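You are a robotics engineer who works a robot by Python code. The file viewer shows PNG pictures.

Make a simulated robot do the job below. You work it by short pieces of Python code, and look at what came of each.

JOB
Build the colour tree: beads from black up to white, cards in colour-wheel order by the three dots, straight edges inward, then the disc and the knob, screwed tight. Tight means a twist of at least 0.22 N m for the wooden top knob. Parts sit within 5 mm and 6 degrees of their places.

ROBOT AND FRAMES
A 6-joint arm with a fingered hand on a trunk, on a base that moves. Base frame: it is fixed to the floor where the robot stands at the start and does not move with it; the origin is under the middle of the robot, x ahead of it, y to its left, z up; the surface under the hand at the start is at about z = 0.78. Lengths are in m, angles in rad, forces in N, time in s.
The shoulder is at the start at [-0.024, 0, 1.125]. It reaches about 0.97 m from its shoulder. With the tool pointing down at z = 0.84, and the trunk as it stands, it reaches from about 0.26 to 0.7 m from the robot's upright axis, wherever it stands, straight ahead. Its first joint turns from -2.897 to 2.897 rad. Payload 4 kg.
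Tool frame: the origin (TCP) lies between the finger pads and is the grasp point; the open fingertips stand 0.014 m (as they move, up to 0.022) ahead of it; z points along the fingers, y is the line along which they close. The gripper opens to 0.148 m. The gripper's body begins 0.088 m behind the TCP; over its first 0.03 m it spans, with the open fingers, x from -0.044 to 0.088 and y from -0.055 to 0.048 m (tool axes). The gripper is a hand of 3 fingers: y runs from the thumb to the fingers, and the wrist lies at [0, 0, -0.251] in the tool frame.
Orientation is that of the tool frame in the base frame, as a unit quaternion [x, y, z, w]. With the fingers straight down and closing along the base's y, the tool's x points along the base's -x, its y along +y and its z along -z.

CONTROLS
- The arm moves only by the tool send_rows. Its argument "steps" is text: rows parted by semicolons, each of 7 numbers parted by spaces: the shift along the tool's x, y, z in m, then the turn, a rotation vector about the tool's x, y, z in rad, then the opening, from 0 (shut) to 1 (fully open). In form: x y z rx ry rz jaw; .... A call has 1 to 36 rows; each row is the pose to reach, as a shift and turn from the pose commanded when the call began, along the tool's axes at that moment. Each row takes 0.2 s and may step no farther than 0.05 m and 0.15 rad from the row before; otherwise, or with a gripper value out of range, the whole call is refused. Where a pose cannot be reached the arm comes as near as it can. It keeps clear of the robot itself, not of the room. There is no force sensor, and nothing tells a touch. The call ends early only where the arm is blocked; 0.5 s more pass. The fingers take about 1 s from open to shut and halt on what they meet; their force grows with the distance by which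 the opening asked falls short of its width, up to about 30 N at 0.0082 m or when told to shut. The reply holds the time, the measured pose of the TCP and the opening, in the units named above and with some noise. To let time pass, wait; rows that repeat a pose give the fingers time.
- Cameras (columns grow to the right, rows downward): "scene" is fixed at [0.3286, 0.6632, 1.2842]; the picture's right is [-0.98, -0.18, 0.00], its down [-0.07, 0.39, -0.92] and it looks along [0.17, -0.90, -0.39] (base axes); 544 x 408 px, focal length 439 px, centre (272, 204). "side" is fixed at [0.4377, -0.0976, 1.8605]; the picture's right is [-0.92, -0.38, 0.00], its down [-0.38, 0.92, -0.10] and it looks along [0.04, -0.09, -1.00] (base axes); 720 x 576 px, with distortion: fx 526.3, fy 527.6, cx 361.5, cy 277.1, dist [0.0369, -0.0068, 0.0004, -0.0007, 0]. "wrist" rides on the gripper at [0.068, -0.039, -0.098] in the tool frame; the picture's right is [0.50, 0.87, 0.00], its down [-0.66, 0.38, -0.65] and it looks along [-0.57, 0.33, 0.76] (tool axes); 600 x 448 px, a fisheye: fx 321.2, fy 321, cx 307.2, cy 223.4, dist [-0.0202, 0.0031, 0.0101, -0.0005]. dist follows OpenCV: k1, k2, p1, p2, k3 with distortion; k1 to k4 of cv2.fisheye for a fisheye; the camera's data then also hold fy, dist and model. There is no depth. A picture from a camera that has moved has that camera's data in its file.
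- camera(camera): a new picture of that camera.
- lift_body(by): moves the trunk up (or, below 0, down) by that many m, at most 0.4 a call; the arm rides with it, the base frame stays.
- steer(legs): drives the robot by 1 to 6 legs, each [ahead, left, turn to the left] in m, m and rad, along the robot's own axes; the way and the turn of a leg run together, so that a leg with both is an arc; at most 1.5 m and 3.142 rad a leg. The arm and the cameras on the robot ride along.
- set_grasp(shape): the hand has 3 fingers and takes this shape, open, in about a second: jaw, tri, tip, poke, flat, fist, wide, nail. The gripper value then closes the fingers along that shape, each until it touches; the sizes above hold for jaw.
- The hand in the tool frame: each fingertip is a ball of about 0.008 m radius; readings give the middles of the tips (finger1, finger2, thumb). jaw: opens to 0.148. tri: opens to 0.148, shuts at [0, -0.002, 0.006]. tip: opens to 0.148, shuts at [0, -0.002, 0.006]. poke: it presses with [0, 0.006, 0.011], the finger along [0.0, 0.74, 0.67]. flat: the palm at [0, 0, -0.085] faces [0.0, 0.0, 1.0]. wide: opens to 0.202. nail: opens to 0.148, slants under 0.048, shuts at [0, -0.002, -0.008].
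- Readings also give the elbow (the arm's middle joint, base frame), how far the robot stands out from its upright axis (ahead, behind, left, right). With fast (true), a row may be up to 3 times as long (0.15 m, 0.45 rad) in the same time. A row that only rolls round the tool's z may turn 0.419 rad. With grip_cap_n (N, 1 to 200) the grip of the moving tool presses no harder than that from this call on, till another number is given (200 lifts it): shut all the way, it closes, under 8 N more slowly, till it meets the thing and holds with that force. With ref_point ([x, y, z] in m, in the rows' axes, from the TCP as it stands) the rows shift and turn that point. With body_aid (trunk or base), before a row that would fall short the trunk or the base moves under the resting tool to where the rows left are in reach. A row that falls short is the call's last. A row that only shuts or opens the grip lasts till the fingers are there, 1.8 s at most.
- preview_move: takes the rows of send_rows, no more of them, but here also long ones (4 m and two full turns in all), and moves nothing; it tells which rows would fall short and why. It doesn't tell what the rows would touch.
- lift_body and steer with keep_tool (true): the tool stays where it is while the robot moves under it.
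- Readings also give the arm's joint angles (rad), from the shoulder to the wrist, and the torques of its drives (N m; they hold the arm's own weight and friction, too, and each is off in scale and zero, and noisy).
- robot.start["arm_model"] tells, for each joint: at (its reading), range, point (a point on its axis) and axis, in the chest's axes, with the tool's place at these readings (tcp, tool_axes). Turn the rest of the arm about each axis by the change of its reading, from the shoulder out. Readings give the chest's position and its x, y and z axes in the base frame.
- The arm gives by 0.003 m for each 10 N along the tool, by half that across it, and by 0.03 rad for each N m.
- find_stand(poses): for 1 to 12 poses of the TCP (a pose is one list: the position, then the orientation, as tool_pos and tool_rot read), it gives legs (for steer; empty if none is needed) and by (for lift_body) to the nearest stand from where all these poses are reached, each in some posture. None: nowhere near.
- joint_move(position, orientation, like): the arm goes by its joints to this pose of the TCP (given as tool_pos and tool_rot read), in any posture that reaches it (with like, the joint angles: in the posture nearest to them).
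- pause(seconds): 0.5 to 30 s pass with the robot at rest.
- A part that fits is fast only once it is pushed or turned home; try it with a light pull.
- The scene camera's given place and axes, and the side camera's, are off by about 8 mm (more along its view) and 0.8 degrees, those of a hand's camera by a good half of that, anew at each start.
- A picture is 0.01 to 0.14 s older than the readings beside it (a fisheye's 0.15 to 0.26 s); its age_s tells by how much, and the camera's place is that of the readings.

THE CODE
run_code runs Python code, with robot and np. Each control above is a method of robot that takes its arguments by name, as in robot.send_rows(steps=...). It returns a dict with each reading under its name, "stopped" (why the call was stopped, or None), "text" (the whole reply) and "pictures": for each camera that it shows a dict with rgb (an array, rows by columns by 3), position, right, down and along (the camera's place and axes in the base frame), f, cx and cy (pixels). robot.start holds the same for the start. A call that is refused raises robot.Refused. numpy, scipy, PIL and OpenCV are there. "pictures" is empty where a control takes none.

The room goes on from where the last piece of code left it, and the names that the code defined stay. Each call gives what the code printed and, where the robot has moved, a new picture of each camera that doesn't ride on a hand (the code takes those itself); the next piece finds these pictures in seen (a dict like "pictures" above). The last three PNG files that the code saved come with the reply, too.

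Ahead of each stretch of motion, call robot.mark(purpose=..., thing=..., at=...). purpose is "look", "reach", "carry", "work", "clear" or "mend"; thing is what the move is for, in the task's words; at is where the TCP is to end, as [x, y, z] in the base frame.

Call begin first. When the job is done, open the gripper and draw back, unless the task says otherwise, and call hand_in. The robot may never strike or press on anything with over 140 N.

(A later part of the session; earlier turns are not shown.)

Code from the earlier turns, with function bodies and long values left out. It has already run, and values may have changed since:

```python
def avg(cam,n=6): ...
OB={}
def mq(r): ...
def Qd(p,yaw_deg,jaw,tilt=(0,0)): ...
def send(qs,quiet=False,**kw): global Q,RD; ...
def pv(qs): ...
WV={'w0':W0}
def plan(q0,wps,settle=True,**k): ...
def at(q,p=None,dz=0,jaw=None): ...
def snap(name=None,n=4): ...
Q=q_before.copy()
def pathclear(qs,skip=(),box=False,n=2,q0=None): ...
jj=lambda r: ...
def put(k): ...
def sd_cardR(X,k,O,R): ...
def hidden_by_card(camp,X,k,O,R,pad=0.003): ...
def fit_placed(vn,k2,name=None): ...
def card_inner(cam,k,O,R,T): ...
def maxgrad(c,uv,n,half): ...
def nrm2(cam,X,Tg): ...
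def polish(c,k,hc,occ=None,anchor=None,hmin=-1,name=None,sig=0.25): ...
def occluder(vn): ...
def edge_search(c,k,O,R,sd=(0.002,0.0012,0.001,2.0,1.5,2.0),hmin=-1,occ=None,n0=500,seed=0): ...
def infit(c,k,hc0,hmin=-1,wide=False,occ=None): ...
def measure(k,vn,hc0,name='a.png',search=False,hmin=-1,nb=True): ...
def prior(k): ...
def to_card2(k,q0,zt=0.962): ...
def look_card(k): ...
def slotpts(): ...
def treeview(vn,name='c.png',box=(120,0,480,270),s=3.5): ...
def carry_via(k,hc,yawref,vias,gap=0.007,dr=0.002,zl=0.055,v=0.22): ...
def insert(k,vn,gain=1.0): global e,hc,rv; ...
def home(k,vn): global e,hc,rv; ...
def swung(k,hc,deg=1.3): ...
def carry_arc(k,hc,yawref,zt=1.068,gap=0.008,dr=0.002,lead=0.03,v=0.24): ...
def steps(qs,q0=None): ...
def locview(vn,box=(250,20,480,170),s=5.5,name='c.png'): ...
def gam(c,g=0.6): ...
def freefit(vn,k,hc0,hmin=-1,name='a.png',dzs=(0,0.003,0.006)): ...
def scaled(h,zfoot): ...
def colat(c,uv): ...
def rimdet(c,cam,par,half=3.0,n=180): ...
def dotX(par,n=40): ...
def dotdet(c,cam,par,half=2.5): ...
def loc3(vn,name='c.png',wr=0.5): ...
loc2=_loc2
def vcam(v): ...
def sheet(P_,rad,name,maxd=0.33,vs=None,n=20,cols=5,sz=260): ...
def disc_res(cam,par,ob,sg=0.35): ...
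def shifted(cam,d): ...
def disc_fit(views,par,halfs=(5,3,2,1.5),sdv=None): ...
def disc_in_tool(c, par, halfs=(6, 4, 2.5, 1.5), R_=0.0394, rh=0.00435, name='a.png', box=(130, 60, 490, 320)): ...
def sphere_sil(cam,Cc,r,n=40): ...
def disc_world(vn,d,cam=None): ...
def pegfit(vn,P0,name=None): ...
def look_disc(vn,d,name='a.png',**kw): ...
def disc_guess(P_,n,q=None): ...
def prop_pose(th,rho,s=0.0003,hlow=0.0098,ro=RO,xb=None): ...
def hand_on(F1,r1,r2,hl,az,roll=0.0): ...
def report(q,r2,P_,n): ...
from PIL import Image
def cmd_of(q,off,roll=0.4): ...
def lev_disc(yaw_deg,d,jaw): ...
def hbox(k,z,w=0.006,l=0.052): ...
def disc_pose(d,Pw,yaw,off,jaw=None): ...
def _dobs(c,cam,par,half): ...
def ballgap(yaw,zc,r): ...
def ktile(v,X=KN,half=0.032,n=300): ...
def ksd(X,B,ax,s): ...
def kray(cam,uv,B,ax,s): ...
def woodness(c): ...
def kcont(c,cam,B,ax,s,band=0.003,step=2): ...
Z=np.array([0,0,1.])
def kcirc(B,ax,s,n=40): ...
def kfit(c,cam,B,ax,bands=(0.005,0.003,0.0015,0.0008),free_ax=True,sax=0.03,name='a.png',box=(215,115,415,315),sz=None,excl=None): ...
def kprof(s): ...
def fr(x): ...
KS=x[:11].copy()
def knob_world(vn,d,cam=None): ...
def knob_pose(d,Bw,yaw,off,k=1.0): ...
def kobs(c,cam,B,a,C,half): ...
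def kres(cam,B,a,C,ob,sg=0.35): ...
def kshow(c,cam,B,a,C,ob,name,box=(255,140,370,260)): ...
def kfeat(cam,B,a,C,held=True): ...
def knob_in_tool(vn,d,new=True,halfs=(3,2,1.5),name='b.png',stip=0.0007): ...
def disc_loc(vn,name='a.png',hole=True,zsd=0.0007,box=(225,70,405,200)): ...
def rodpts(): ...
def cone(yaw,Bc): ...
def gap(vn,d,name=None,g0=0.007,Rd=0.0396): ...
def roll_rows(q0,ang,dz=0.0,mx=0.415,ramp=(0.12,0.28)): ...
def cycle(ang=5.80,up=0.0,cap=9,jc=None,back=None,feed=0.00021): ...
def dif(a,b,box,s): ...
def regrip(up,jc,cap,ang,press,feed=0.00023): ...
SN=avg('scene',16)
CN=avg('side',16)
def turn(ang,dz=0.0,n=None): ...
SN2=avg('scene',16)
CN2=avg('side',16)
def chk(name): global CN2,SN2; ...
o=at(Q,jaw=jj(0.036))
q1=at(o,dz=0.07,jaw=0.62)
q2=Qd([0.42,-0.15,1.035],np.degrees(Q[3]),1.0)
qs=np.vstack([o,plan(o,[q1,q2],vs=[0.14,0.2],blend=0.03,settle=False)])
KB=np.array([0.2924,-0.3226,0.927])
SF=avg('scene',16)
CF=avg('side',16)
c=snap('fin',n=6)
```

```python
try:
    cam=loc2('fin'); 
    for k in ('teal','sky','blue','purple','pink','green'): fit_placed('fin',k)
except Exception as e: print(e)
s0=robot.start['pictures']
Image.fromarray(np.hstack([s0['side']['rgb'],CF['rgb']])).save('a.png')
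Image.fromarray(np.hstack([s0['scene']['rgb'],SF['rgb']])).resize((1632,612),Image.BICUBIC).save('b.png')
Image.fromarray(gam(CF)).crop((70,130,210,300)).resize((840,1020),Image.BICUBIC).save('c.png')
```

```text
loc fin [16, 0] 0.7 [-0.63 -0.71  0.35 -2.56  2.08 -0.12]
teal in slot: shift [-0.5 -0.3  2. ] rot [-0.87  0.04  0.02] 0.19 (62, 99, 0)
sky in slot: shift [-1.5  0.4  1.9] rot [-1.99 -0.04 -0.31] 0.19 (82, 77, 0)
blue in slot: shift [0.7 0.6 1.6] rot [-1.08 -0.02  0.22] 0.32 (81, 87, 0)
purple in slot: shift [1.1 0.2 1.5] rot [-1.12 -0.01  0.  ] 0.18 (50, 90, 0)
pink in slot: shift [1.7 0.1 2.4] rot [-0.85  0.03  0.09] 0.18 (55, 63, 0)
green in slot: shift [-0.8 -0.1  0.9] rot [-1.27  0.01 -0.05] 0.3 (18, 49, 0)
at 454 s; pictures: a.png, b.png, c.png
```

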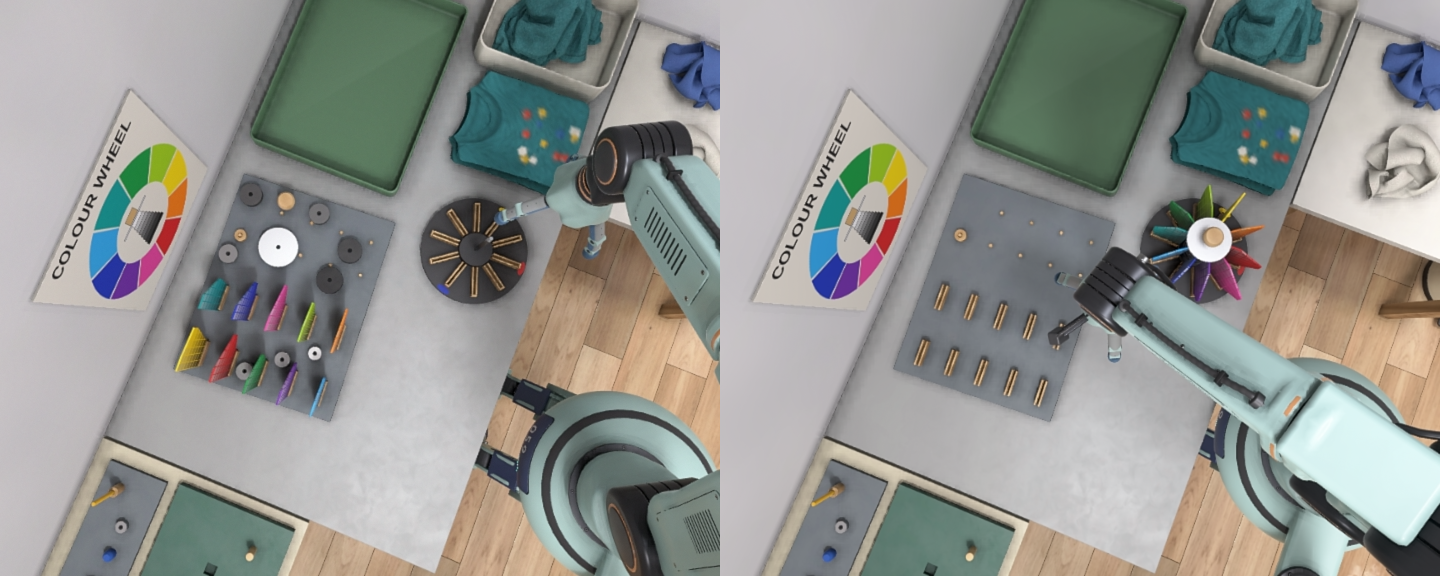

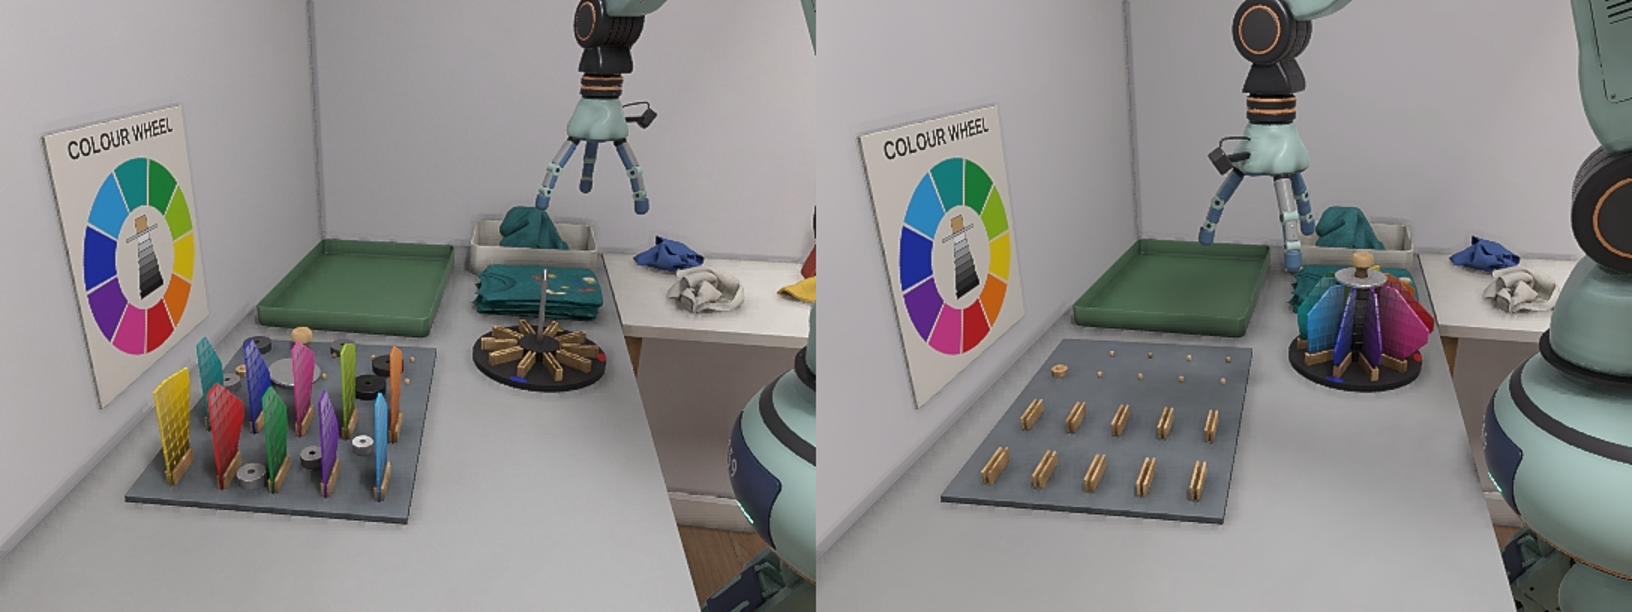

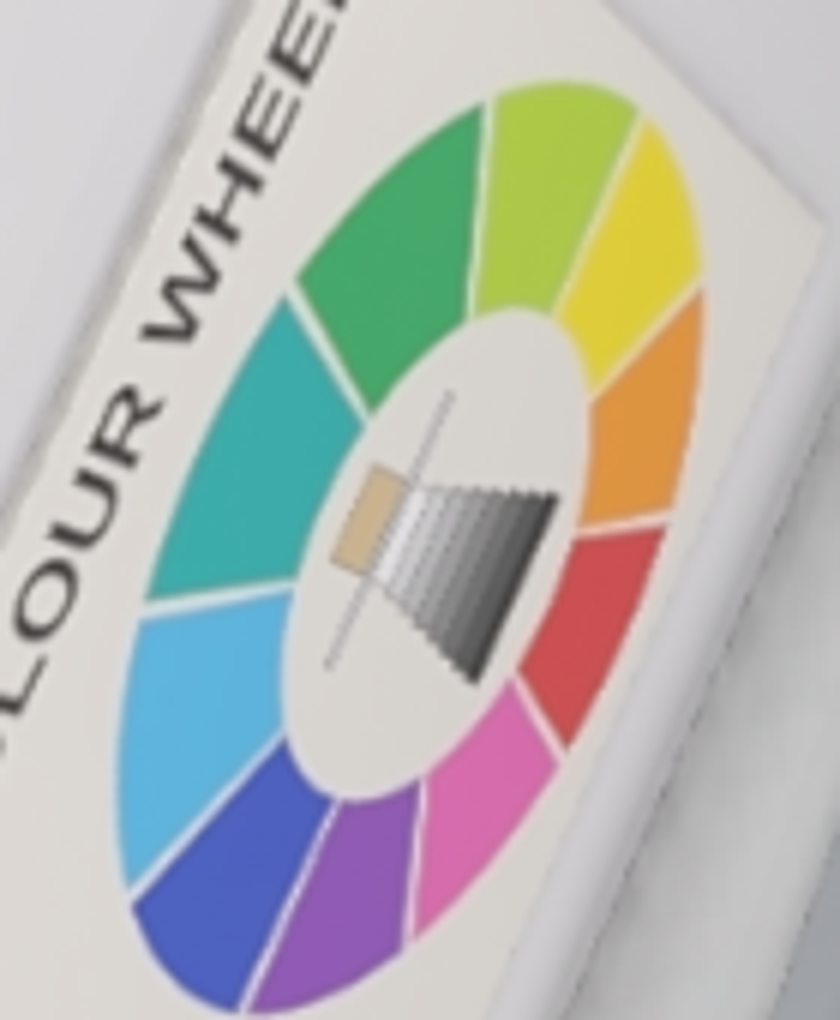

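Request:
hand_in()

```text
Handed in.
```

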